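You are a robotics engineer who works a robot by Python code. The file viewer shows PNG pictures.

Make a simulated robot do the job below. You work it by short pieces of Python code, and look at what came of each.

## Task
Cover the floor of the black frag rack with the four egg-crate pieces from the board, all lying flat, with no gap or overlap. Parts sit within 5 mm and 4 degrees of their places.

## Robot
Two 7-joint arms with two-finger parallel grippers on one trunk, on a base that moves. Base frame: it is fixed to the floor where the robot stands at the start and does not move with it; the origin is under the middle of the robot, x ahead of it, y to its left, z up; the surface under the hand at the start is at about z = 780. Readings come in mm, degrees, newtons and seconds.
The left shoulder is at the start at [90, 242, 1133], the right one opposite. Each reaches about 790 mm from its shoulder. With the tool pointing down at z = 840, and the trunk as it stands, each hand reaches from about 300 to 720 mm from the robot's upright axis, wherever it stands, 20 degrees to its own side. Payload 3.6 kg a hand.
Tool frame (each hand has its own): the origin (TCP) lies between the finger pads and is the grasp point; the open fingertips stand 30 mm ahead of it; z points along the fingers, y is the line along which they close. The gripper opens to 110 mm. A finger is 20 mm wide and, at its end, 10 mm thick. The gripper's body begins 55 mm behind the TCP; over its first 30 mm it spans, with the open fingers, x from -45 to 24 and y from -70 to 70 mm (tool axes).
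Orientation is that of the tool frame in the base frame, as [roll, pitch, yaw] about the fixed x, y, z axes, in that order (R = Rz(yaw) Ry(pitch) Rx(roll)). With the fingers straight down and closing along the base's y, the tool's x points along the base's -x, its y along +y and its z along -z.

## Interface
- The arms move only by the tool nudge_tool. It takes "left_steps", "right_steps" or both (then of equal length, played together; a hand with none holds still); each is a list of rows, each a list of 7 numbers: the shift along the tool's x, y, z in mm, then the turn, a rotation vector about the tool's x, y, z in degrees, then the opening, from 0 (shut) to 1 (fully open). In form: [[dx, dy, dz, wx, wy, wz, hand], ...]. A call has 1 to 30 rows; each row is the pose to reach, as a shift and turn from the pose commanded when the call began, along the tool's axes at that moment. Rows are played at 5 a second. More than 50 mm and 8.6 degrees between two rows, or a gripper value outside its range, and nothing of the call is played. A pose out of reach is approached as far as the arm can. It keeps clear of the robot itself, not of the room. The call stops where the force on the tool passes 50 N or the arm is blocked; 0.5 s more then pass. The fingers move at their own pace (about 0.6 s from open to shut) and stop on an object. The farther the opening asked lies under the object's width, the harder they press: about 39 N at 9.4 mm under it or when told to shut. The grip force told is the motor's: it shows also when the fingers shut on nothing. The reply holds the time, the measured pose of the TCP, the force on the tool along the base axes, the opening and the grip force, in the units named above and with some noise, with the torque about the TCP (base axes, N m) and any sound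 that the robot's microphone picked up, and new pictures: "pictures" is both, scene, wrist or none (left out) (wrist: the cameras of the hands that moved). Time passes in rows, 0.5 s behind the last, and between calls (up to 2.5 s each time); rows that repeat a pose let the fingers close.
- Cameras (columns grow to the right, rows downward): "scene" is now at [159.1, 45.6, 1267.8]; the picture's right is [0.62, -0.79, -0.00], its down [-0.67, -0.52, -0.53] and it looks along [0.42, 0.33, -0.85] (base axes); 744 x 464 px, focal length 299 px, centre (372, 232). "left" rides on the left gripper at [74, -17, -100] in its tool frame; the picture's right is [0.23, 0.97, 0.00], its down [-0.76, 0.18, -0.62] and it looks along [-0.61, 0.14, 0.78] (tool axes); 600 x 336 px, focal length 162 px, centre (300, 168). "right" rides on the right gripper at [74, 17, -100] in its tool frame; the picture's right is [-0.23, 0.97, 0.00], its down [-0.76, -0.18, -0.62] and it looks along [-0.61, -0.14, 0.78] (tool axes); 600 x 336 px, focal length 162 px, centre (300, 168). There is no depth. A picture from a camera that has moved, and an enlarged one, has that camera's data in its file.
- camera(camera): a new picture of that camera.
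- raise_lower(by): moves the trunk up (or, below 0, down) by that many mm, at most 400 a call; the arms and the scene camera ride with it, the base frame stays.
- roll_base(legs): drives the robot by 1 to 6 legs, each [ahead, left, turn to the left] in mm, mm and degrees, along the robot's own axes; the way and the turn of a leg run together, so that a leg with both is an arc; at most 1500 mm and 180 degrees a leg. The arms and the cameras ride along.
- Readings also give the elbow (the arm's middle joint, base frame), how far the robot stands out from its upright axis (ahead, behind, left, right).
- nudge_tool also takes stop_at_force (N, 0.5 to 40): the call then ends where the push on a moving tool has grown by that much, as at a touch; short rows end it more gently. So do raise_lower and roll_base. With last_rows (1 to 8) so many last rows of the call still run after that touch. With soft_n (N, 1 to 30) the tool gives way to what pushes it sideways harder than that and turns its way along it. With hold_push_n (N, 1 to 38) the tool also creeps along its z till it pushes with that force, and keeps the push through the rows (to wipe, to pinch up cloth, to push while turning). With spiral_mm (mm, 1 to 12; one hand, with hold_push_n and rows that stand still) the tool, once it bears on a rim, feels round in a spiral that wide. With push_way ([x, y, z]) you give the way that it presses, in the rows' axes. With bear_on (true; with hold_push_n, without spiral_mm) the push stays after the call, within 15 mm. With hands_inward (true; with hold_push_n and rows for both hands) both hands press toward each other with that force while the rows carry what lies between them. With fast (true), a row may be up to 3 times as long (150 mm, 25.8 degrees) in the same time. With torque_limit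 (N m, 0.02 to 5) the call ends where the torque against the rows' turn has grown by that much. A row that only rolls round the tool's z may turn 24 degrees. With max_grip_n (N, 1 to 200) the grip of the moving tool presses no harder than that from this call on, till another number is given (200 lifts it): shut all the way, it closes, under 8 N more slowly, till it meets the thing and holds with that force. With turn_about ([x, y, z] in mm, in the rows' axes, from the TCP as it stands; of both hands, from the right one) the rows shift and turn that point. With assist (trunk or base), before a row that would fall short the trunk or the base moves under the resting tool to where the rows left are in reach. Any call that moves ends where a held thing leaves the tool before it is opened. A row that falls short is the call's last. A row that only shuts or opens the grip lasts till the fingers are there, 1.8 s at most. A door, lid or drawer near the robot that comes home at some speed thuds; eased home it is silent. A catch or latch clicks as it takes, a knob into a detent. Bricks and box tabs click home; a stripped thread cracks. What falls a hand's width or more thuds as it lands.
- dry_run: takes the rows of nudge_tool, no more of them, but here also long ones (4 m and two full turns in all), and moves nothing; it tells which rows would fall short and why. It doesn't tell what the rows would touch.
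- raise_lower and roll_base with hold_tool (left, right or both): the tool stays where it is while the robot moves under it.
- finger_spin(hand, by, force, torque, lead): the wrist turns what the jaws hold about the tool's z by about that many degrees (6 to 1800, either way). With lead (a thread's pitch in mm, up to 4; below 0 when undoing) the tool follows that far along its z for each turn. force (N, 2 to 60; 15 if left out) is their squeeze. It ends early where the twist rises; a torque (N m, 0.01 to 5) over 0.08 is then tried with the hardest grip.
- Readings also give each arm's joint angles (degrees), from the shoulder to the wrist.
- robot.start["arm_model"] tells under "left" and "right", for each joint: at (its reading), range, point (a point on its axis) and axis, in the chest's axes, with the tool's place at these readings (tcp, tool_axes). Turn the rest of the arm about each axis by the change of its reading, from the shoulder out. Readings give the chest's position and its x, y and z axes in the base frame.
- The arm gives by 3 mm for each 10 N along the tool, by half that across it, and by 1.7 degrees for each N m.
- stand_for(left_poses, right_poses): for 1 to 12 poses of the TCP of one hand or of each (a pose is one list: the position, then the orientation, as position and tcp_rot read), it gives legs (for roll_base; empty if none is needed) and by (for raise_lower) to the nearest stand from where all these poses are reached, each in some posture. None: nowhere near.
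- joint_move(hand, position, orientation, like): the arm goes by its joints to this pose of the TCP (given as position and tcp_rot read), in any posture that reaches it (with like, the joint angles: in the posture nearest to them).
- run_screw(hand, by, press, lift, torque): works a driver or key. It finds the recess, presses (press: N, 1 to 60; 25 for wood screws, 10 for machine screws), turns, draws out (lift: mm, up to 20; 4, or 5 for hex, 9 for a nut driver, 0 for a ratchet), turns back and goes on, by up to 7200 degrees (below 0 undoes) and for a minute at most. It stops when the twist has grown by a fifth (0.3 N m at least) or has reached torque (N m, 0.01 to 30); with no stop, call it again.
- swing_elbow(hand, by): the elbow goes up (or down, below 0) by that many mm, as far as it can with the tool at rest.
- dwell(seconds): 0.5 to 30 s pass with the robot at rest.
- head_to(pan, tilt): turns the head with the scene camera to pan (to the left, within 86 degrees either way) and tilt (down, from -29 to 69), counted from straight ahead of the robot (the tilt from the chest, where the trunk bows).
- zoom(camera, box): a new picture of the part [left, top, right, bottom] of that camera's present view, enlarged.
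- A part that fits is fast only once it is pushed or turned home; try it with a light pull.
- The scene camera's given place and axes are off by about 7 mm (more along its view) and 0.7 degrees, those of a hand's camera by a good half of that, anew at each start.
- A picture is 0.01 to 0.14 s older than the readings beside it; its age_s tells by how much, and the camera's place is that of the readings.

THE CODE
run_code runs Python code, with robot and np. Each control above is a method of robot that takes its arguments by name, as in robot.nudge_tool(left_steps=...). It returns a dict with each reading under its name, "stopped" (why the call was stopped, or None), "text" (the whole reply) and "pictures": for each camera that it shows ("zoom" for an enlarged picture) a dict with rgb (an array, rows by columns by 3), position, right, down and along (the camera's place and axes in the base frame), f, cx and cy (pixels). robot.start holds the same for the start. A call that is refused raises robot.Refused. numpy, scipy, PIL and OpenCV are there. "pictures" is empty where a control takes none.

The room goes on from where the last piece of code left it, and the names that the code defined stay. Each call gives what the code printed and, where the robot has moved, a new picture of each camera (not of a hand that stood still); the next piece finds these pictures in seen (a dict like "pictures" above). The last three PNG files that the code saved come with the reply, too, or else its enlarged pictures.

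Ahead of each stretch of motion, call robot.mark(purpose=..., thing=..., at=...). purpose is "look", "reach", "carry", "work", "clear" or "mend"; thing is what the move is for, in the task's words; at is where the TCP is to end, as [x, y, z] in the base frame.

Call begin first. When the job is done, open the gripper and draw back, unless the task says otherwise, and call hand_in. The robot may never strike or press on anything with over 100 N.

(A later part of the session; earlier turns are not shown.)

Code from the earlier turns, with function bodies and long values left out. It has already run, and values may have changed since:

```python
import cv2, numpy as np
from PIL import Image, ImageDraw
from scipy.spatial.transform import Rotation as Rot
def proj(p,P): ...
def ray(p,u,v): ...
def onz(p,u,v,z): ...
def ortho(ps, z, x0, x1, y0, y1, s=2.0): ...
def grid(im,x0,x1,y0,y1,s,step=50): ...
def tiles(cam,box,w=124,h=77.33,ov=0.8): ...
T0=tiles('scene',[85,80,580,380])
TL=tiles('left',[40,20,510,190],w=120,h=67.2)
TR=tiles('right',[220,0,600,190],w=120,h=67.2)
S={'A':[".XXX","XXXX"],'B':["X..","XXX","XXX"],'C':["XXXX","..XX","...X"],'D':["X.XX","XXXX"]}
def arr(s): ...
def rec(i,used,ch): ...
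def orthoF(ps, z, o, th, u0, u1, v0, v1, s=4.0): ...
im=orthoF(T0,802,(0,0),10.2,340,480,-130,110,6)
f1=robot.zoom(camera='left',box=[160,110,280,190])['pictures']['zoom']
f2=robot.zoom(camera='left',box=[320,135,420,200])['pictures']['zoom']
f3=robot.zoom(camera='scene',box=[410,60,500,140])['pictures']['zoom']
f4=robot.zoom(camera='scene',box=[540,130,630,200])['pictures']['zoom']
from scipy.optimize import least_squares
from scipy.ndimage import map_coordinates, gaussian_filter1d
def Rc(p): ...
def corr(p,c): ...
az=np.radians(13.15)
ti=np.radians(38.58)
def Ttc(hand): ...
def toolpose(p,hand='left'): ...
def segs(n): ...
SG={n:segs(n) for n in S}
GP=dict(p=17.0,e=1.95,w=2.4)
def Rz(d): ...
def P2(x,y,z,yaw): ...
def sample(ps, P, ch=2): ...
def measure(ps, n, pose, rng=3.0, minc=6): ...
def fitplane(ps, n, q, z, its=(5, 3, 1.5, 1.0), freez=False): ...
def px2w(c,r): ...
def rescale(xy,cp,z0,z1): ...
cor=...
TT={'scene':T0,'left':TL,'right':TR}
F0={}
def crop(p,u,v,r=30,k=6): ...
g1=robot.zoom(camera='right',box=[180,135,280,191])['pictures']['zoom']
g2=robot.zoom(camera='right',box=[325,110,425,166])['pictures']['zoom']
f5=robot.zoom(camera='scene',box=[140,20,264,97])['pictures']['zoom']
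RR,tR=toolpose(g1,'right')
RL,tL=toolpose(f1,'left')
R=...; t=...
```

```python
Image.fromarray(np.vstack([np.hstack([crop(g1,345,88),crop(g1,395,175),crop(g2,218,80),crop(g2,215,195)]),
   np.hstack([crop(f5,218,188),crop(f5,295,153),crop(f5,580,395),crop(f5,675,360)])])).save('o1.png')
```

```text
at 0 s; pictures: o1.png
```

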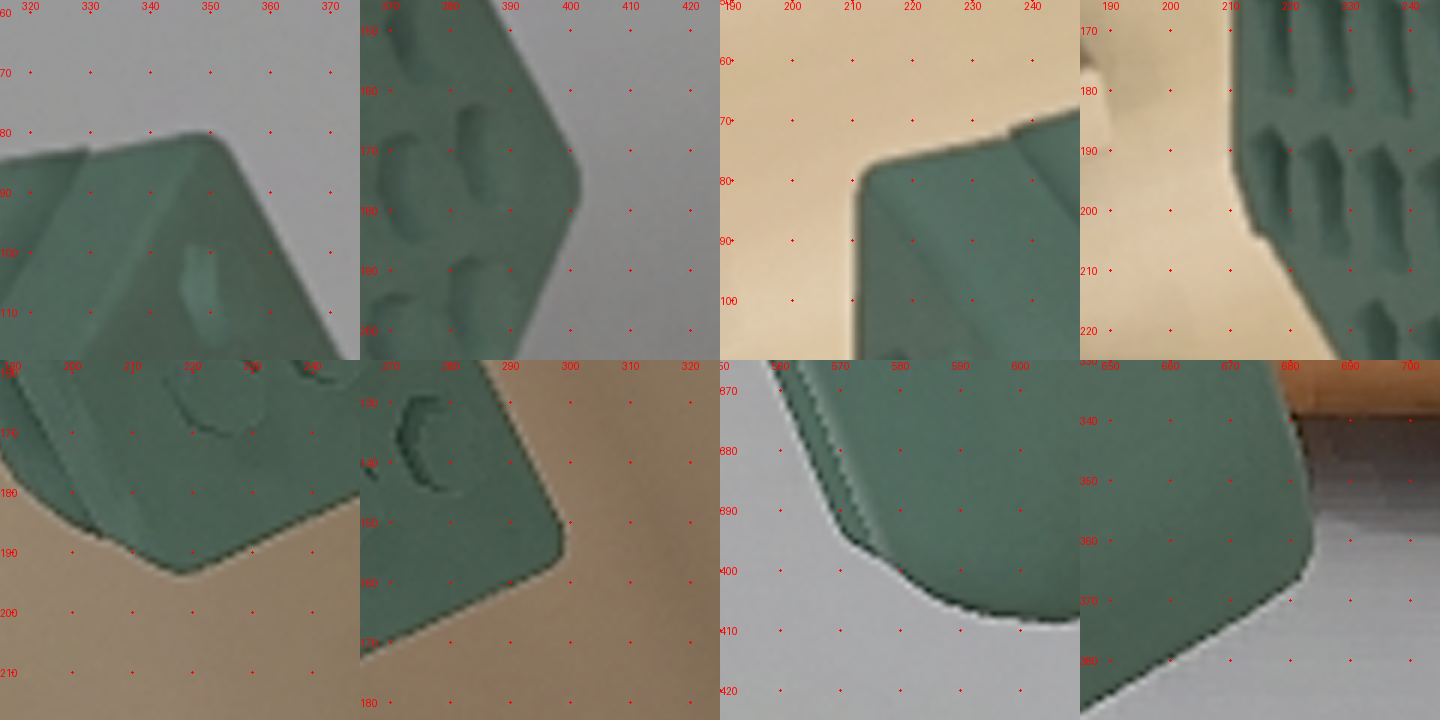

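```python
def nomcam(p): return {k:p[k] for k in ('position','right','down','along','f','cx','cy')}
FO=[('left',f1,'left',1,-1,363.2,54.0),('left',f1,'left',-1,-1,364.6,136.5),('left',f2,'left',1,1,217.5,70.0),('left',f2,'left',-1,1,176.2,151),
('right',g1,'right',1,-1,351,79.3),('right',g1,'right',-1,-1,402.8,176),('right',g2,'right',1,1,211,77.6),('right',g2,'right',-1,1,210.3,194.5),
('scene',f3,'right',1,1,315.3,414.8),('scene',f3,'right',-1,1,371.5,357.5),('scene',f4,'right',1,-1,187.2,362.3),
('scene',f5,'left',1,1,217.5,194.5),('scene',f5,'left',-1,1,300.8,156),('scene',f5,'left',1,-1,571,394.5)]
TP={'left':(RL,tL),'right':(RR,tR)}
FO=[(c,p,TP[h],sa,sb,u,v) for c,p,h,sa,sb,u,v in FO]
# grid observations: (cam, nominal picture, piece, rows, directions in camera axes)
def toobs(cam,pnom,pcor,n,M,r=None):
    if r is not None: M=M[abs(r)<0.45]
    return (cam,nomcam(pnom),n,M,(M[:,3:6]-pcor['position'])@Rc(pcor))
GO=[toobs(c,TT[c][0],TT[c][0],n,F0[c,n][1],F0[c,n][2]) for c,n in F0]
def unpack(x):
    return {'scene':x[0:6],'left':x[6:12],'right':x[12:18]},x[18:21],x[21:24],{n:x[24+3*i:27+3*i] for i,n in enumerate('ABCD')}
def gres(ob,C,pose,p,e):
    cam,pn,n,M,D=ob; q=corr(pn,C[cam]); R,t=pose
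    o=(q['position']-t)@R; d=D@Rc(q).T@R; L=o+d*(-o[2]/d[:,2])[:,None]
    return np.where(M[:,0]==0,L[:,0],L[:,1])-(M[:,1]*p+M[:,2]*e)
def bres(x,det=False):
    C,fg,(zt,p,e),Q=unpack(x); out=[]; dd=[]
    for c,pic,(R,t),sa,sb,u,v in FO:
        uv,z=proj(corr(pic,C[c]),t+R@np.array([sa*fg[0],sb*fg[1],fg[2]])); r=(uv-[u,v])*z/pic['f']
        out.append(r/(0.35 if c=='scene' else 0.15)); dd.append(r)
    for ob in GO:
        q=Q[ob[2]]; r=gres(ob,C,P2(q[0],q[1],zt,q[2]),p,e); out.append(r/0.5); dd.append(r.std())
    out.append(x[0:6]/[4,4,6,.45,.45,.45]); out.append(x[6:18]/([2.5]*3+[.3]*3)*1 if False else x[6:18]/np.tile([2.5,2.5,3.5,.3,.3,.3],2))
    out.append((fg-[10,55,30])/[1,.6,.4])
    return dd if det else np.concatenate(out)
x0=np.r_[np.zeros(18),10,55,30,800,17,1.95,np.concatenate([F0['right',n][0][[0,1,3]] for n in 'ABCD'])]
sol=least_squares(bres,x0); X=sol.x; sd=np.sqrt(np.diag(np.linalg.inv(sol.jac.T@sol.jac)))
np.set_printoptions(suppress=True,precision=2,linewidth=160)
print(unpack(X)); print(unpack(sd)); print([np.round(d,2).tolist() for d in bres(X,True)])
```

```text
({'scene': array([0.7 , 1.65, 3.65, 0.05, 0.27, 0.2 ]), 'left': array([ 4.14,  0.96, -5.67,  0.43,  0.07, -0.28]), 'right': array([ 0.44, -0.26, -1.65,  0.19,  0.37, -0.11])}, array([ 9.73, 55.82, 30.07]), array([805.12,  16.74,   1.76]), {'A': array([562.11, 469.17,  10.18]), 'B': array([632.04, 178.51,  10.17]), 'C': array([421.03, 443.61,  10.16]), 'D': array([430.72, 167.99,  10.16])})
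({'scene': array([0.34, 0.32, 0.4 , 0.03, 0.04, 0.03]), 'left': array([0.11, 0.27, 0.41, 0.03, 0.03, 0.03]), 'right': array([0.13, 0.28, 0.41, 0.04, 0.04, 0.03])}, array([0.06, 0.1 , 0.39]), array([0.52, 0.01, 0.03]), {'A': array([0.35, 0.23, 0.05]), 'B': array([0.39, 0.2 , 0.05]), 'C': array([0.26, 0.18, 0.04]), 'D': array([0.25, 0.12, 0.04])})
[[0.17, 0.05], [0.03, -0.32], [-0.04, 0.11], [-0.15, 0.1], [-0.09, 0.03], [-0.03, 0.01], [0.02, -0.09], [0.08, 0.13], [0.04, -0.24], [0.16, -0.42], [0.02, -0.21], [-0.2, 0.24], [-0.09, 0.1], [-0.16, 0.46], 0.05, 0.05, 0.03, 0.06, 0.1, 0.1, 0.06, 0.05, 0.05, 0.08, 0.02, 0.07]
at 0 s; pictures: none, as the robot has not moved
```

```python
CAL,FG,(ZT,GP['p'],GP['e']),Q=unpack(X); GP['w']=2.5
def cc(ps,cam): return [corr(p,CAL[cam]) for p in ps]
def gam(im,g=0.5): return (255*(im/255.)**g).astype(np.uint8)
TS=cc(tiles('scene',[90,82,305,228]),'scene')
TLr=cc(tiles('left',[320,35,505,170],w=100,h=56),'left')
TH=10.17
for i,T in enumerate((TS,TLr)):
    im=gam(orthoF(T,800,(0,0),TH,290,610,400,770,3.2))
    grid(im,290,610,400,770,3.2,step=20).save(f'o{i+1}.png')
```

```text
at 0 s; pictures: o1.png, o2.png
```

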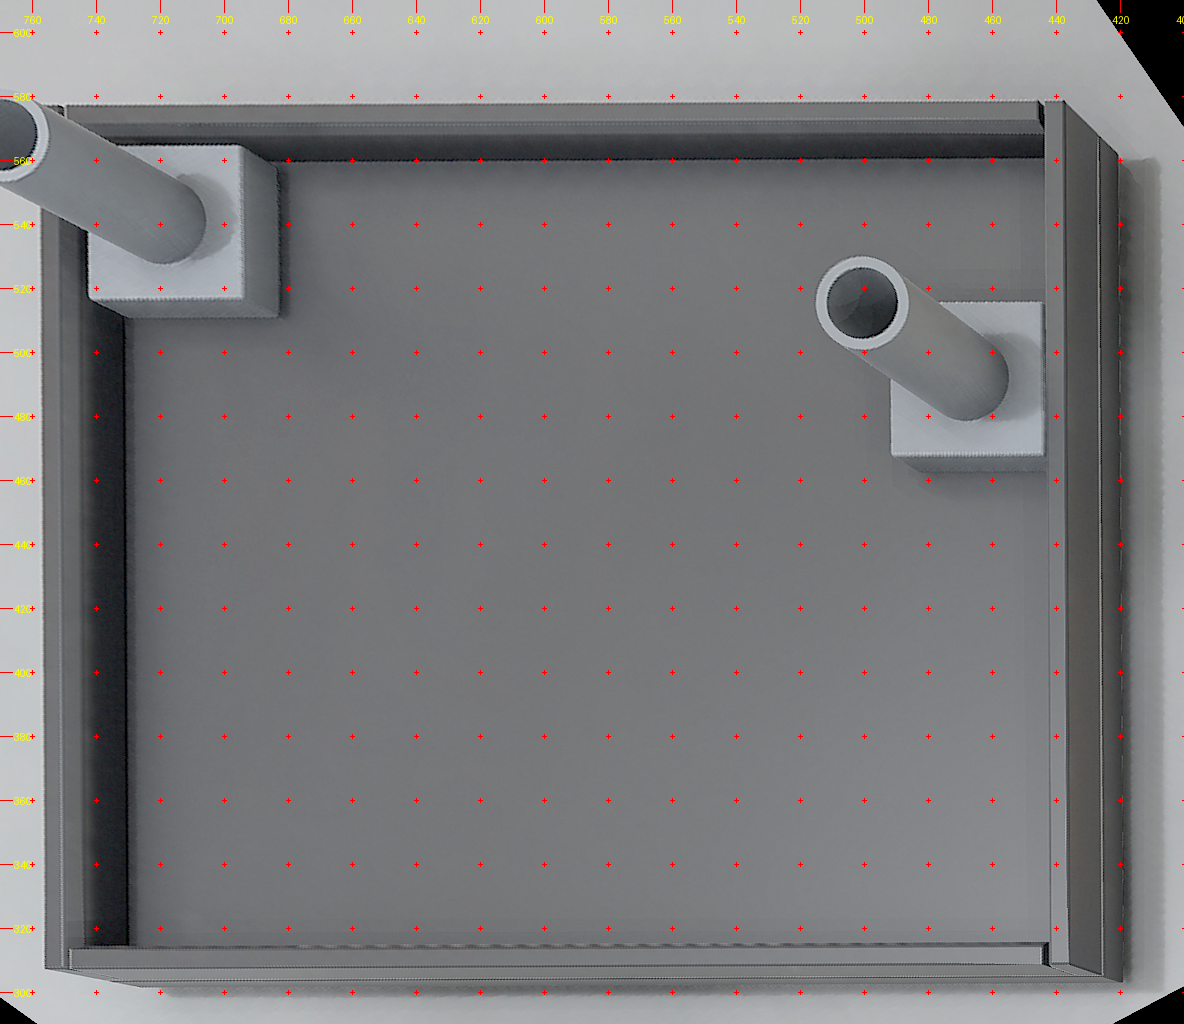

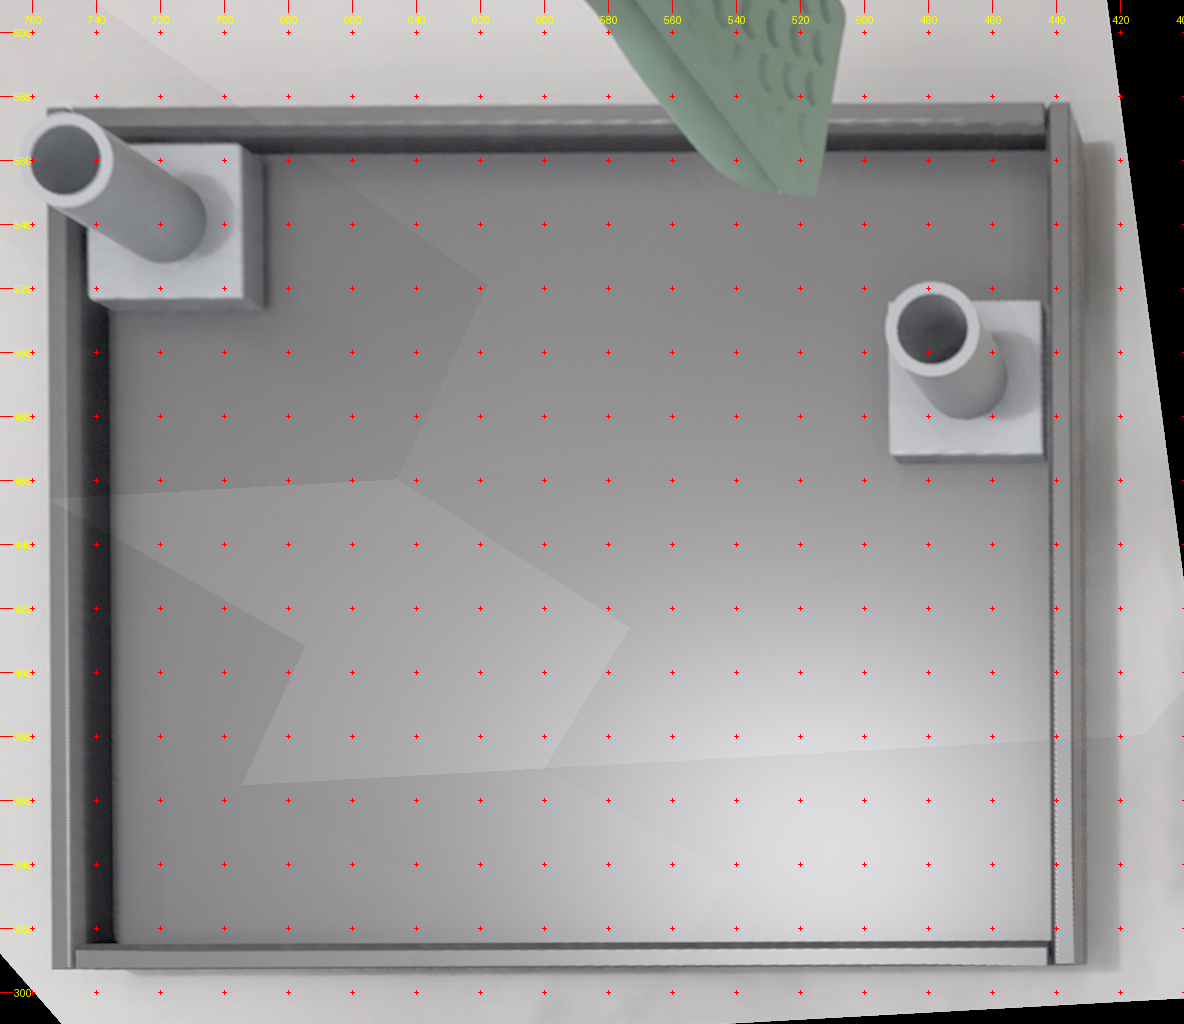

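```python
s0=corr(robot.start['pictures']['scene'],CAL['scene'])
def W(u,v,z=0.,th=None): return Rz(TH if th is None else th)@np.array([u,v,z],float)
def UV(P): return np.asarray(P)@Rz(TH)
for px in [(660,152),(657,300),(654,440),(48,156),(300,47),(560,422)]:
    P=onz(s0,*px,780); print(px,P,UV(P))
def Rt(psi): return Rot.from_euler('xyz',[180,0,psi],degrees=True).as_matrix()
def rowsfrom(R0,t0,poses):
    out=[]
    for R,t,h in poses:
        out.append([*((np.asarray(t)-t0)@R0),*Rot.from_matrix(R0.T@R).as_rotvec(degrees=True),h])
    return [[float(round(a,3)) for a in r] for r in out]
d=robot.dry_run(right_steps=rowsfrom(RR,tR,[(RR,[350,-220,1110],1)])); print(d['text'])
for nm,uv,ps in [('Apick',(586,250),270),('Apick',(586,250),90),('Aplace',(405,679),180),('Aplace',(405,679),0),('Bpick',(628,39),180),('Bpick',(628,39),0),('Bplace',(441,568),0),('Bplace',(441,568),180),('Dpick',(404,-55),270),('Dpick',(404,-55),90)]:
    r=robot.stand_for(left_poses=[[*W(*uv,830).tolist(),180,0,TH+ps]]); print(nm,ps,r['text'][:200])
```

```text
(660, 152) [ 979.91 -158.43  780.  ] [ 936.54 -328.96  780.  ]
(657, 300) [ 587.76 -228.29  780.  ] [ 538.21 -328.49  780.  ]
(654, 440) [ 373.02 -266.36  780.  ] [ 320.13 -328.04  780.  ]
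(48, 156) [108.28 935.06 780.  ] [271.69 901.25 780.  ]
(300, 47) [799.53 827.06 780.  ] [933.   672.89 780.  ]
(560, 422) [ 316.1 -160.3  780. ] [ 282.83 -213.59  780.  ]
every row is in reach
Apick 270 legs: []
by: 0.0
Apick 90 legs: []
by: 0.0
Aplace 180 legs: [[0.0, 75.0, 0.0]]
by: 0.0
Aplace 0 legs: [[0.0, 75.0, 0.0]]
by: 0.0
Bpick 180 legs: [[0.0, 0.0, -15.0]]
by: 0.0
Bpick 0 legs: []
by: -200.0
Bplace 0 legs: []
by: 0.0
Bplace 180 legs: []
by: 0.0
Dpick 270 legs: []
by: 100.0
Dpick 90 legs: []
by: 100.0
at 0 s; pictures: scene
```

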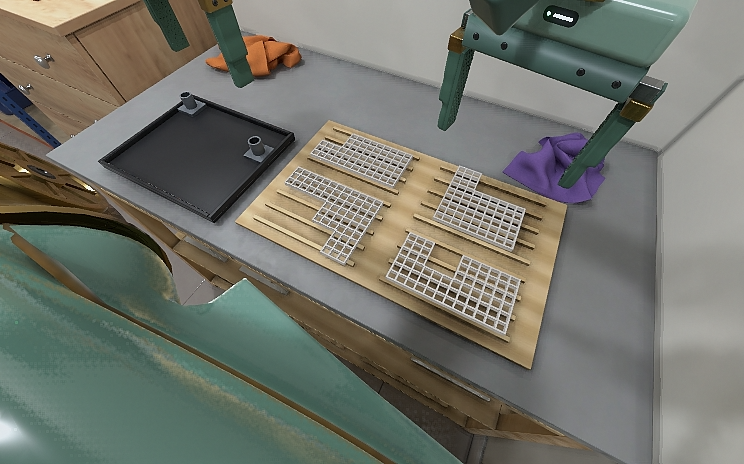

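```python
U3=3*GP['p']
def ppt(n,r,c,z=None):  # point of piece n on the board, in units from its far-left lattice corner
    q=Q[n]; return np.array([q[0],q[1],ZT if z is None else z])+Rz(q[2])@np.array([-r*U3,-c*U3,0])
for n,rc in {'A':(1,2.21),'B':(.5,.5),'C':(1.5,3),'D':(1,2.27)}.items(): print(n,ppt(n,*rc),UV(ppt(n,*rc)))
def emul(hand,V,hd,wps,u0=0):
    R0,t0=TP[hand]; o=W(u0,V); rows=[]; 
    poses=[(Rt(TH+ps-hd),Rz(-hd)@(W(u,v,z)-o),1) for u,v,z,ps in wps]
    return robot.dry_run(**{hand+'_steps':rowsfrom(R0,t0,poses)})['text']
Dp=UV(ppt('D',1,2.27))[:2];Bp=UV(ppt('B',.5,.5))[:2];Cp=UV(ppt('C',1.5,3))[:2];Ap=UV(ppt('A',1,2.21))[:2]
for V,hd in ((400,10),(430,10),(400,18)):
    print('---',V,hd)
    w=[(400,250,1000,135),(*Dp,900,90),(*Dp,828,90),(*Dp,900,90),(430,250,900,45),(452,512,900,0),(452,512,823,0),(452,490,900,0),(540,300,920,-90),(*Bp,900,-180),(*Bp,830,-180),(*Bp,900,-180),(540,300,900,-90),(441,568,900,0),(441,568,830,0),(441,568,900,0)]
    print('D,B:',emul('right',V,hd,w))
    w=[(441,500,950,90),(441,568,900,0),(430,400,900,-90),(*Cp,900,-180),(*Cp,830,-180),(*Cp,900,-180),(400,400,900,-90),(391,593,900,0),(391,593,830,0)]
    print('C right:',emul('right',V,hd,w))
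    w=[(405,679,950,180),(405,679,823,180),(405,693,900,180)]
    print('A left:',emul('left',V,hd,w))
print(emul('left',0,0,[(*Ap,950,250),(*Ap,828,270)]))
print(emul('left',0,0,[(*Ap,950,110),(*Ap,828,90)]))
```

```text
A [532.29 351.05 805.12] [585.92 251.55 805.12]
B [611.75 149.36 805.12] [628.52  39.   805.12]
C [373.46 282.02 805.12] [417.39 211.64 805.12]
D [401.39  46.92 805.12] [403.37 -24.69 805.12]
--- 400 10
D,B: right hand would fall short: row 9, 10, 11, 12, 13, 14 (row 9: joint 7 at its end (1 is at the shoulder); short by 41.0 mm and 54.0 degrees; another posture of the arm reaches the last pose; with assist the robot looks for a place from which the rows are in reach)
C right: right hand would fall short: row 3, 4, 7, 8 (row 3: joint 7 at its end (1 is at the shoulder); short by 19.0 mm and 30.0 degrees; another posture of the arm reaches the last pose; with assist the robot looks for a place from which the rows are in reach)
A left: every row is in reach
--- 430 10
D,B: right hand would fall short: row 9, 10, 11, 12, 13, 14 (row 9: joint 7 at its end (1 is at the shoulder); short by 43.0 mm and 54.0 degrees; another posture of the arm reaches the last pose; with assist the robot looks for a place from which the rows are in reach)
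C right: right hand would fall short: row 3, 4, 7, 8 (row 3: joint 7 at its end (1 is at the shoulder); short by 19.0 mm and 30.0 degrees; another posture of the arm reaches the last pose; with assist the robot looks for a place from which the rows are in reach)
A left: every row is in reach
--- 400 18
D,B: right hand would fall short: row 6, 7, 8, 9, 10, 11, 12, 13, 14, 15, 16 (row 6: joint 7 at its end (1 is at the shoulder); short by 96.0 mm and 116.0 degrees; another posture of the arm reaches the last pose; with assist the robot looks for a place from which the rows are in reach)
C right: right hand would fall short: row 2, 3, 4, 7, 8, 9 (row 2: joint 7 at its end (1 is at the shoulder); short by 38.0 mm and 121.0 degrees; another posture of the arm reaches the last pose; with assist the robot looks for a place from which the rows are in reach)
A left: every row is in reach
every row is in reach
every row is in reach
at 0 s; pictures: scene
```

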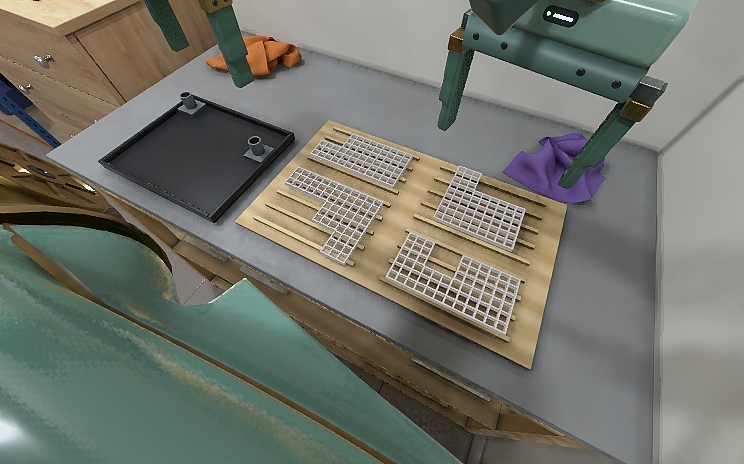

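```python
def rowsfrom(R0,t0,poses):
    out=[]; prev=np.zeros(3)
    for R,t,h in poses:
        w=Rot.from_matrix(R0.T@R).as_rotvec(degrees=True); n=np.linalg.norm(w)
        if n>1e-6:
            w=min([w*(n+k*360)/n for k in (-1,0,1)],key=lambda a:np.linalg.norm(a-prev))
        prev=w; out.append([*((np.asarray(t)-t0)@R0),*w,h])
    return [[float(round(a,3)) for a in r] for r in out]
for V,hd in ((400,10),(430,10),(400,18)):
    print('---',V,hd)
    w=[(400,250,1000,135),(*Dp,900,90),(*Dp,828,90),(*Dp,900,90),(430,250,900,45),(452,512,900,0),(452,512,823,0),(452,490,900,0),(540,300,920,-90),(*Bp,900,-178),(*Bp,830,-178),(*Bp,900,-178),(540,300,900,-90),(441,568,900,0),(441,568,830,0),(441,568,900,0)]
    print('D,B:',emul('right',V,hd,w))
    w=[(441,500,950,90),(441,568,900,0),(430,400,900,-90),(*Cp,900,-178),(*Cp,830,-178),(*Cp,900,-178),(400,400,900,-90),(391,593,900,0),(391,593,830,0)]
    print('C right:',emul('right',V,hd,w))
    w=[(405,679,950,180),(405,679,823,180),(405,693,900,180),(410,450,900,180),(*Cp,900,180),(*Cp,830,180),(*Cp,900,180),(400,400,900,90),(391,593,900,0),(391,593,830,0)]
    print('A,C left:',emul('left',V,hd,w))
```

```text
--- 400 10
D,B: every row is in reach
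C right: right hand would fall short: row 4, 5, 6, 7 (row 4: joint 5, 7 at its end (1 is at the shoulder); short by 60.0 mm and 28.0 degrees; another posture of the arm reaches the last pose; with assist the robot looks for a place from which the rows are in reach)
A,C left: left hand would fall short: row 4, 5, 6, 7, 8, 9 (row 4: the arm would meet the other arm; short by 143.0 mm and 0.0 degrees; another posture of the arm reaches the last pose; with assist the robot looks for a place from which the rows are in reach)
--- 430 10
D,B: every row is in reach
C right: right hand would fall short: row 4, 5, 6, 7 (row 4: joint 5, 7 at its end (1 is at the shoulder); short by 46.0 mm and 22.0 degrees; another posture of the arm reaches the last pose; with assist the robot looks for a place from which the rows are in reach)
A,C left: left hand would fall short: row 4, 5, 6, 7, 8, 9, 10 (row 4: the arm would meet the other arm; short by 173.0 mm and 0.0 degrees; another posture of the arm reaches the last pose; with assist the robot looks for a place from which the rows are in reach)
--- 400 18
D,B: every row is in reach
C right: right hand would fall short: row 4, 5, 6, 7 (row 4: joint 5, 7 at its end (1 is at the shoulder); short by 64.0 mm and 31.0 degrees; another posture of the arm reaches the last pose; with assist the robot looks for a place from which the rows are in reach)
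A,C left: left hand would fall short: row 4, 5, 6, 7, 8, 9, 10 (row 4: the arm would meet the other arm; short by 204.0 mm and 0.0 degrees; the last pose is in reach with the trunk moved by 50.0 mm; with assist the robot looks for a place from which the rows are in reach)
at 0 s; pictures: scene
```

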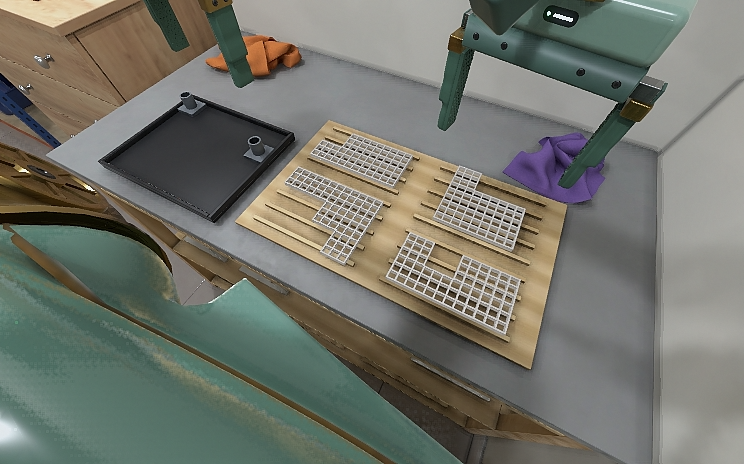

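```python
for V,hd in ((400,10),(380,10)):
    w=[(441,500,950,90),(441,568,900,0),(430,400,900,0),(*Cp,900,0),(*Cp,830,0),(*Cp,900,0),(400,400,900,90),(391,593,900,180),(391,593,830,180)]
    print('C right:',emul('right',V,hd,w))
AM=robot.start['arm_model']; CH=np.array(robot.start['chest axes']).T; CP=np.array(robot.start['chest position'])
def fk(h,q):
    m=AM[h]; R=np.eye(3); t=np.zeros(3); el=None
    for i in range(7):
        a=np.array(m['axis'][i]); p=np.array(m['point'][i]); Ri=Rot.from_rotvec(a/np.linalg.norm(a)*np.radians(q[i]-m['at'][i])).as_matrix()
        if i==3: el=R@p+t
        t=t+R@(p-Ri@p); R=R@Ri
    return CH@R@np.array(m['tool_axes']).T, CP+CH@(R@np.array(m['tcp'])+t), CP+CH@el
def ik(h,R,t,q0,wm=0.05):
    rg=np.array(AM[h]['range']); mid=rg.mean(1); hw=(rg[:,1]-rg[:,0])/2
    def f(q):
        Rf,tf,e=fk(h,q); return np.r_[tf-t,3*Rot.from_matrix(R.T@Rf).as_rotvec(degrees=True),wm*(q-q0),2*((q-mid)/hw)**6]
    r=least_squares(f,np.clip(q0,rg[:,0]+.1,rg[:,1]-.1),bounds=(rg[:,0],rg[:,1])); return r.x,np.linalg.norm(r.fun[:6])
def chain(h,V,hd,wps,q=None):
    q=np.array(AM[h]['at']) if q is None else q; prev=None
    for w in wps:
        w=np.array(w,float)
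        for s in ([1] if prev is None else np.linspace(0,1,6)[1:]):
            u,v,z,ps=w if prev is None else prev+(w-prev)*s
            q,e=ik(h,Rt(TH+ps-hd),Rz(-hd)@(W(u,v,z)-W(0,V)),q)
        prev=w; print(w,q.round(0),round(e,1),fk(h,q)[2].round(0))
chain('left',400,10,[(405,679,950,180),(405,679,823,180),(*Cp,830,180),(391,593,830,0),(*Cp,830,0),(391,593,830,180)])
print()
chain('right',400,10,[(403,480,1096,180),(*Dp,828,90),(452,512,823,0),(*Bp,830,-180),(441,568,830,0),(*Cp,830,0),(391,593,830,180)])
```

```text
C right: every row is in reach
C right: right hand would fall short: row 8, 9 (row 8: joint 2 at its end (1 is at the shoulder); short by 17.0 mm and 8.0 degrees; no clear posture reaches the last pose from here; it does with the base 71.0 mm ahead and 71.0 to the left; it does with the tool turned by [11.0, 11.0, 0.0] degrees about the base axes; with assist the robot looks for a place from which the rows are in reach)
[405. 679. 950. 180.] [-22. 139.  19. 128. 128. -57.  67.] 0.1 [ 245.  441. 1321.]
[405. 679. 823. 180.] [-51. 133.  29. 123.  99. -54.  83.] 0.0 [ 300.  461. 1213.]
[417.39 211.64 830.   180.  ] [-66. 147.  62. 126.  87. -34. 105.] 244.1 [ 363.  391. 1181.]
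[391. 593. 830.   0.] [-62. 141.  45. 126.  98. -65. -78.] 0.1 [ 340.  424. 1188.]
[417.39 211.64 830.     0.  ] [-66. 147.  62. 126.  87. -34. -75.] 244.1 [ 363.  391. 1181.]
[391. 593. 830. 180.] [-61. 141.  44. 126.  98. -63. 102.] 0.1 [ 341.  422. 1192.]

[ 403.  480. 1096.  180.] [ 129.   -1.  -92.   88.  -97.  108. -127.] 0.0 [ 366. -206. 1278.]
[403.37 -24.69 828.    90.  ] [ 101.   81. -112.  113. -123.   83.  -81.] 0.0 [ 164. -545. 1122.]
[452. 512. 823.   0.] [  86.   -9.  -95.   72. -134.  100.   51.] 0.0 [ 384. -165. 1053.]
[ 628.52   39.    830.   -180.  ] [  82.   36.  -72.   53. -138.  103.  162.] 0.0 [ 345. -404. 1052.]
[441. 568. 830.   0.] [  91.  -20. -101.   59. -124.   95.   52.] 0.2 [ 367. -105. 1077.]
[417.39 211.64 830.     0.  ] [  99.   46. -110.  120. -128.   86.   51.] 0.0 [ 327. -446. 1113.]
[391. 593. 830. 180.] [  87.  -23.  -97.   64. -132.  100. -122.] 1.2 [ 357.  -92. 1060.]
at 0 s; pictures: scene
```

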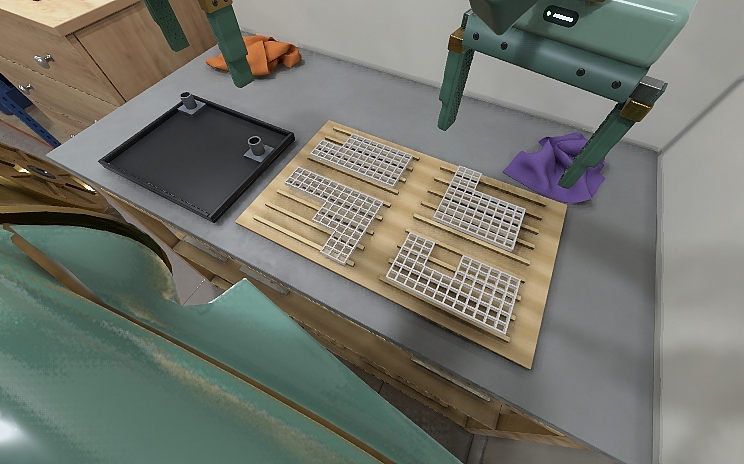

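```python
for V,hd in ((440,10),(440,14)):
    print(V,hd)
    chain('left',V,hd,[(405,679,950,180),(405,679,823,180)])
    chain('right',V,hd,[(403,480,1096,180),(*Dp,828,90),(452,512,823,0),(*Bp,830,-180),(441,568,830,0),(*Cp,830,0),(391,593,830,180)])
    w=[(400,250,1000,135),(*Dp,900,90),(*Dp,828,90),(*Dp,900,90),(430,250,900,45),(452,512,900,0),(452,512,823,0),(452,490,900,0),(540,300,920,-90),(*Bp,900,-179),(*Bp,830,-179),(*Bp,900,-179),(540,300,900,-90),(441,568,900,0),(441,568,830,0),(441,568,900,0),(*Cp,900,0),(*Cp,830,0),(*Cp,900,0),(400,400,900,90),(391,593,900,180),(391,593,830,180)]
    print(emul('right',V,hd,w[:16])); print(emul('right',V,hd,[(441,500,950,90)]+w[15:]))
a=robot.zoom(camera='left',box=[280,0,600,180]); b=robot.zoom(camera='scene',box=[0,40,300,330]); c=robot.zoom(camera='right',box=[150,0,400,100])
```

```text
440 10
[405. 679. 950. 180.] [-26. 143.  26. 129. 127. -57.  75.] 0.1 [ 268.  421. 1321.]
[405. 679. 823. 180.] [-56. 137.  36. 123.  98. -58.  91.] 0.0 [ 322.  442. 1203.]
[ 403.  480. 1096.  180.] [ 129.    6.  -92.   95.  -97.  108. -126.] 0.0 [ 368. -246. 1279.]
[403.37 -24.69 828.    90.  ] [ 102.   84. -112.  108. -120.   82.  -89.] 0.0 [ 149. -549. 1123.]
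[452. 512. 823.   0.] [  87.   -1.  -95.   81. -135.  100.   52.] 0.0 [ 391. -207. 1053.]
[ 628.52   39.    830.   -180.  ] [  83.   38.  -74.   47. -135.  101.  157.] 0.0 [ 343. -411. 1058.]
[441. 568. 830.   0.] [  93.  -12. -102.   71. -122.   93.   57.] 0.1 [ 386. -148. 1083.]
[417.39 211.64 830.     0.  ] [ 101.   53. -112.  121. -127.   84.   46.] 0.0 [ 301. -472. 1120.]
[391. 593. 830. 180.] [ 100.  -18. -111.   76. -110.   83. -110.] 0.1 [ 379. -119. 1117.]
every row is in reach
every row is in reach
440 14
[405. 679. 950. 180.] [-32. 146.  33. 125. 129. -60.  75.] 0.1 [ 290.  405. 1312.]
[405. 679. 823. 180.] [-60. 141.  42. 120. 101. -61.  89.] 0.1 [ 339.  423. 1193.]
[ 403.  480. 1096.  180.] [ 129.   11.  -92.  100.  -97.  108. -123.] 0.0 [ 366. -274. 1278.]
[403.37 -24.69 828.    90.  ] [ 103.   92. -114.  110. -121.   82.  -90.] 0.0 [ 109. -554. 1122.]
[452. 512. 823.   0.] [  87.    5.  -95.   87. -134.  100.   56.] 0.0 [ 394. -238. 1055.]
[ 628.52   39.    830.   -180.  ] [  80.   46.  -72.   55. -134.  101.  159.] 0.0 [ 313. -448. 1057.]
[441. 568. 830.   0.] [  93.   -6. -102.   77. -123.   93.   61.] 0.1 [ 394. -179. 1084.]
[417.39 211.64 830.     0.  ] [ 101.   59. -113.  125. -129.   84.   47.] 0.0 [ 273. -495. 1120.]
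[391. 593. 830. 180.] [ 102.  -13. -112.   81. -109.   81. -106.] 0.1 [ 388. -143. 1125.]
every row is in reach
every row is in reach
at 0 s; pictures: scene, 127_zoom.png, 128_zoom.png, 129_zoom.png
```

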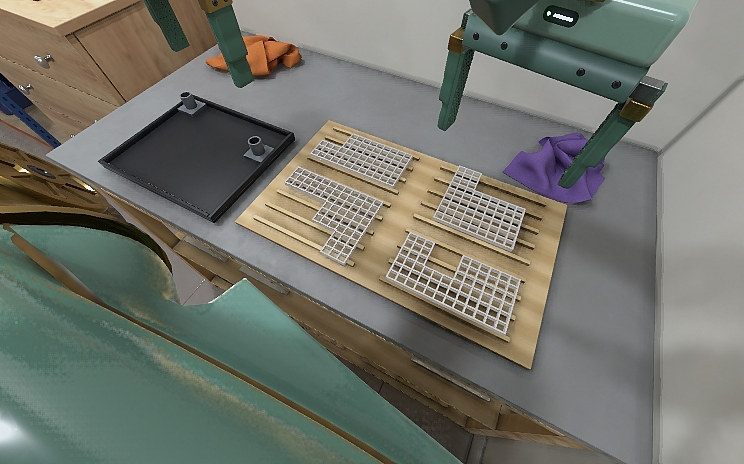

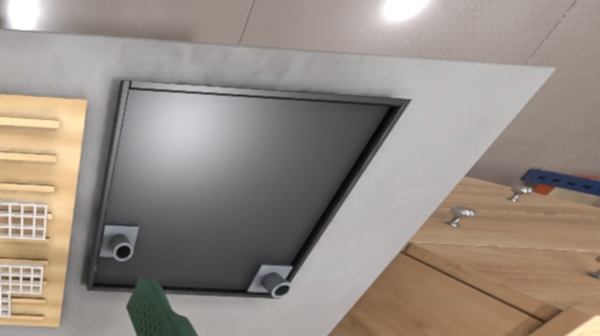

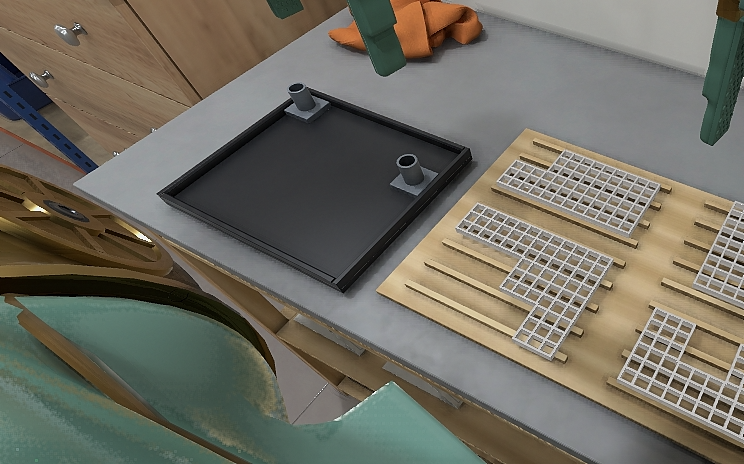

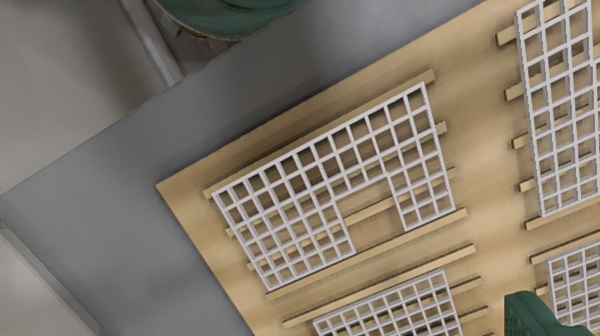

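```python
def cur(h):
    p=robot.camera(camera=h)['pictures'][h]; return toolpose(p,h)
def yawof(R): return np.degrees(np.arctan2(R[1,0],R[0,0]))
def sm(s,a=0,b=1): x=np.clip((s-a)/(b-a),0,1); return x*x*(3-2*x)
def lin(s,a=0,b=1): return np.clip((s-a)/(b-a),0,1)
def bez(pts,s):
    p=np.array(pts,float)
    while len(p)>1: p=p[:-1]*(1-s)+p[1:]*s
    return p[0]
def timed(fns,v=42,w=7.8,ease=2.5,n=None):
    # fns: list of s->(R,t,hand); gives the s of each row, eased at both ends
    ss=np.linspace(0,1,201); d=np.zeros(200)
    for fn in fns:
        P=[fn(s) for s in ss]
        d=np.maximum(d,[max(np.linalg.norm(b[1]-a[1])/v,np.degrees(Rot.from_matrix(a[0].T@b[0]).magnitude())/w,1e-5) for a,b in zip(P,P[1:])])
    L=np.r_[0,np.cumsum(d)]; n=n or int(np.ceil(L[-1]+ease))
    k=np.arange(n)+.5; vel=np.minimum(1,np.minimum(k,n-k)/ease); c=np.cumsum(vel)/vel.sum()*L[-1]
    return np.interp(c,L,ss)
def mk(R0,t0,fn,ss): return rowsfrom(R0,t0,[fn(s) for s in ss])
def chk(rows):
    r=np.vstack([np.zeros(7),rows]); dm=np.linalg.norm(np.diff(r[:,:3],axis=0),axis=1).max()
    Rs=Rot.from_rotvec(r[:,3:6],degrees=True); da=np.degrees((Rs[:-1].inv()*Rs[1:]).magnitude()).max()
    return len(rows),round(dm,1),round(da,2)
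def curve(R0,t0,pts,psi1,h0=1,h1=1,ya=0,yb=1,ha=0,hb=1,turn=None):
    p0=yawof(R0); dpsi=(psi1-p0+180)%360-180
    if turn is not None: dpsi+=360*round((turn-dpsi)/360)
    E=Rot.from_matrix(Rt(p0).T@R0).as_rotvec()
    def fn(s):
        k=0.5*lin(s,ya,yb)+0.5*sm(s,ya,yb)
        return Rt(p0+dpsi*k)@Rot.from_rotvec(E*(1-sm(s,0,0.6))).as_matrix(),bez([t0]+list(pts),s),h0+(h1-h0)*lin(s,ha,hb)
    return fn
def rep(r,hs=('left','right')):
    print('t',r['clock'],'stopped',r['stopped'])
    for h in hs:
        R,t=cur(h); print(h,'cam-pose',t.round(2),'uv',UV(t)[:2].round(2),Rot.from_matrix(R).as_euler('xyz',degrees=True).round(2),'F',r[h+'_force'],'w',r[h+'_gripper_width'],'g',r[h+'_grasp_force'],'q',r[h+'_joint angles'])
    for l in r['text'].split('\n'):
        if ':' not in l or l.split(':')[0] not in robot.start: print('  |',l)
Z=np.array([0,0,1.])
R0,t0=cur('left'); gA=ppt('A',1,2.21,880)
fn=curve(R0,t0,[t0+(gA-t0)*[.4,.4,.2],gA+70*Z,gA],Q['A'][2]+270,yb=0.9,turn=100)
rows=mk(R0,t0,fn,timed([fn])); print(chk(rows),robot.dry_run(left_steps=rows)['text'])
robot.mark(purpose='reach',thing='first egg-crate piece (far left on the board)',at=gA.round(1).tolist())
r=robot.nudge_tool(left_steps=rows); rep(r,['left']); print(gA)
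```

```text
(16, np.float64(27.0), np.float64(7.68)) every row is in reach
t 3.9 stopped None
left cam-pose [531.77 352.21 878.54] uv [585.6  252.78] [-179.95    0.12  -80.  ] F [0.9, -0.5, 0.2] w 109.9 g 0.1 q [-49.1, 137.4, 29.7, 91.6, 132.5, -62.5, 145.6]
  | left joints allow a turn about the tool's z of: [330.0, -30.0]
[532.29 351.05 880.  ]
at 4 s; pictures: scene, left
```

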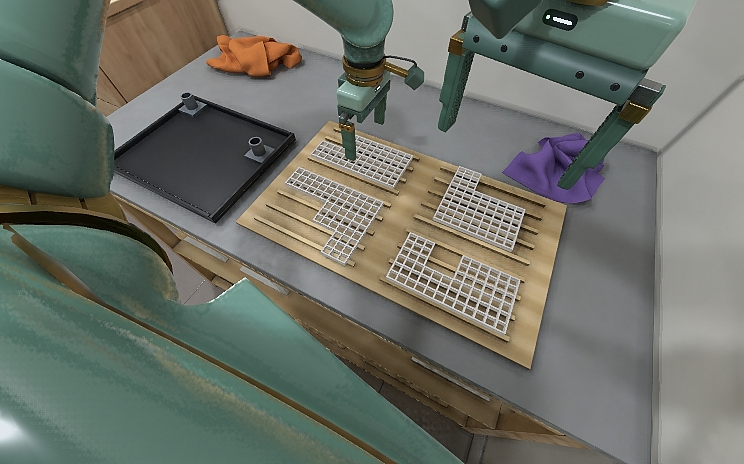

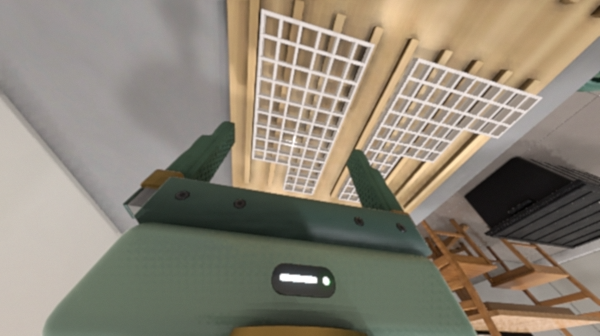

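```python
def autotiles(cam,P,zoomf=2.5,marg=6):
    p=robot.camera(camera=cam)['pictures'][cam]; h,w=p['rgb'].shape[:2]
    uv,z=proj(corr(p,CAL[cam]),P); uv=uv[z>0]
    l,t=np.maximum(uv.min(0)-marg,0); r,b=np.minimum(uv.max(0)+marg,[w,h])
    tw,thh=w/zoomf,h/zoomf; l=min(l,w-tw); t=min(t,h-thh)
    return tiles(cam,[l,t,r,b],w=tw,h=thh,ov=0.7)
def outline(n,pose):
    sg=SG[n]; L=np.where(sg[:,:1]==0,sg[:,[1,2]],sg[:,[2,1]])*GP['p']
    return np.c_[L,np.zeros(len(L))]@pose[0].T+pose[1]
def qpose(q): return P2(*q)
def seefit(cam,n,q,zoomf=2.5,freez=True,its=(4,2,1),T=None):
    if T is None: T=autotiles(cam,outline(n,qpose(q)),zoomf)
    Tc=cc(T,cam); q2,M,r=fitplane(Tc,n,[q[0],q[1],q[3]],q[2],its=its,freez=freez)
    print(cam,n,q2.round(2),'n',len(M),'/',len(SG[n]),'med',np.median(abs(r)).round(3),'inl',(abs(r)<.4).mean().round(2),'w',np.median(M[:,7]).round(2))
    return q2,toobs(cam,T[0],Tc[0],n,M,r),T
def qq(n): return np.array([Q[n][0],Q[n][1],ZT,Q[n][2]])
for n in 'AC':
    q,ob,T=seefit('left',n,qq(n),3); print('   was',qq(n)); GO.append(ob)
q,ob,T=seefit('scene','D',qq('D'),5); print('   was',qq('D'))
sol=least_squares(bres,X); sd=np.sqrt(np.diag(np.linalg.inv(sol.jac.T@sol.jac)))
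print(unpack(sol.x)); print(unpack(sd)); print([np.round(d,2).tolist() for d in bres(sol.x,True)])
```

```text
left A [560.42 469.68 803.69  10.14] n 144 / 144 med 0.027 inl 1.0 w 2.59
   was [562.11 469.17 805.12  10.18]
left C [418.8  444.17 803.4   10.23] n 127 / 147 med 0.042 inl 0.98 w 2.69
   was [421.03 443.61 805.12  10.16]
scene D [430.58 167.96 805.18  10.18] n 147 / 147 med 0.025 inl 1.0 w 2.54
   was [430.72 167.99 805.12  10.16]
({'scene': array([ 0.64,  1.7 ,  2.97, -0.02,  0.22,  0.24]), 'left': array([ 3.73,  1.48, -6.85,  0.56,  0.13, -0.22]), 'right': array([ 0.62,  0.15, -2.26,  0.33,  0.29, -0.15])}, array([ 9.79, 56.16, 30.11]), array([805.32,  16.73,   1.78]), {'A': array([561.03, 468.77,  10.13]), 'B': array([630.73, 178.25,  10.16]), 'C': array([420.03, 443.36,  10.14]), 'D': array([429.6 , 167.68,  10.14])})
({'scene': array([0.31, 0.32, 0.39, 0.03, 0.03, 0.03]), 'left': array([0.1 , 0.26, 0.36, 0.02, 0.02, 0.02]), 'right': array([0.12, 0.27, 0.39, 0.03, 0.03, 0.02])}, array([0.06, 0.09, 0.39]), array([0.43, 0.01, 0.03]), {'A': array([0.1 , 0.09, 0.04]), 'B': array([0.16, 0.14, 0.05]), 'C': array([0.1 , 0.07, 0.04]), 'D': array([0.13, 0.1 , 0.04])})
[[0.52, 0.1], [0.36, -0.28], [0.08, 0.03], [0.0, 0.03], [-0.11, 0.07], [-0.05, 0.11], [0.15, -0.08], [0.22, 0.21], [-0.2, -0.58], [-0.03, -0.83], [0.24, -0.36], [0.18, 0.27], [0.35, 0.07], [0.52, 0.64], 0.06, 0.06, 0.04, 0.07, 0.11, 0.12, 0.09, 0.05, 0.08, 0.12, 0.06, 0.12, 0.18, 0.13]
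at 4 s; pictures: 144_zoom.png, 146_zoom.png, 147_zoom.png
```

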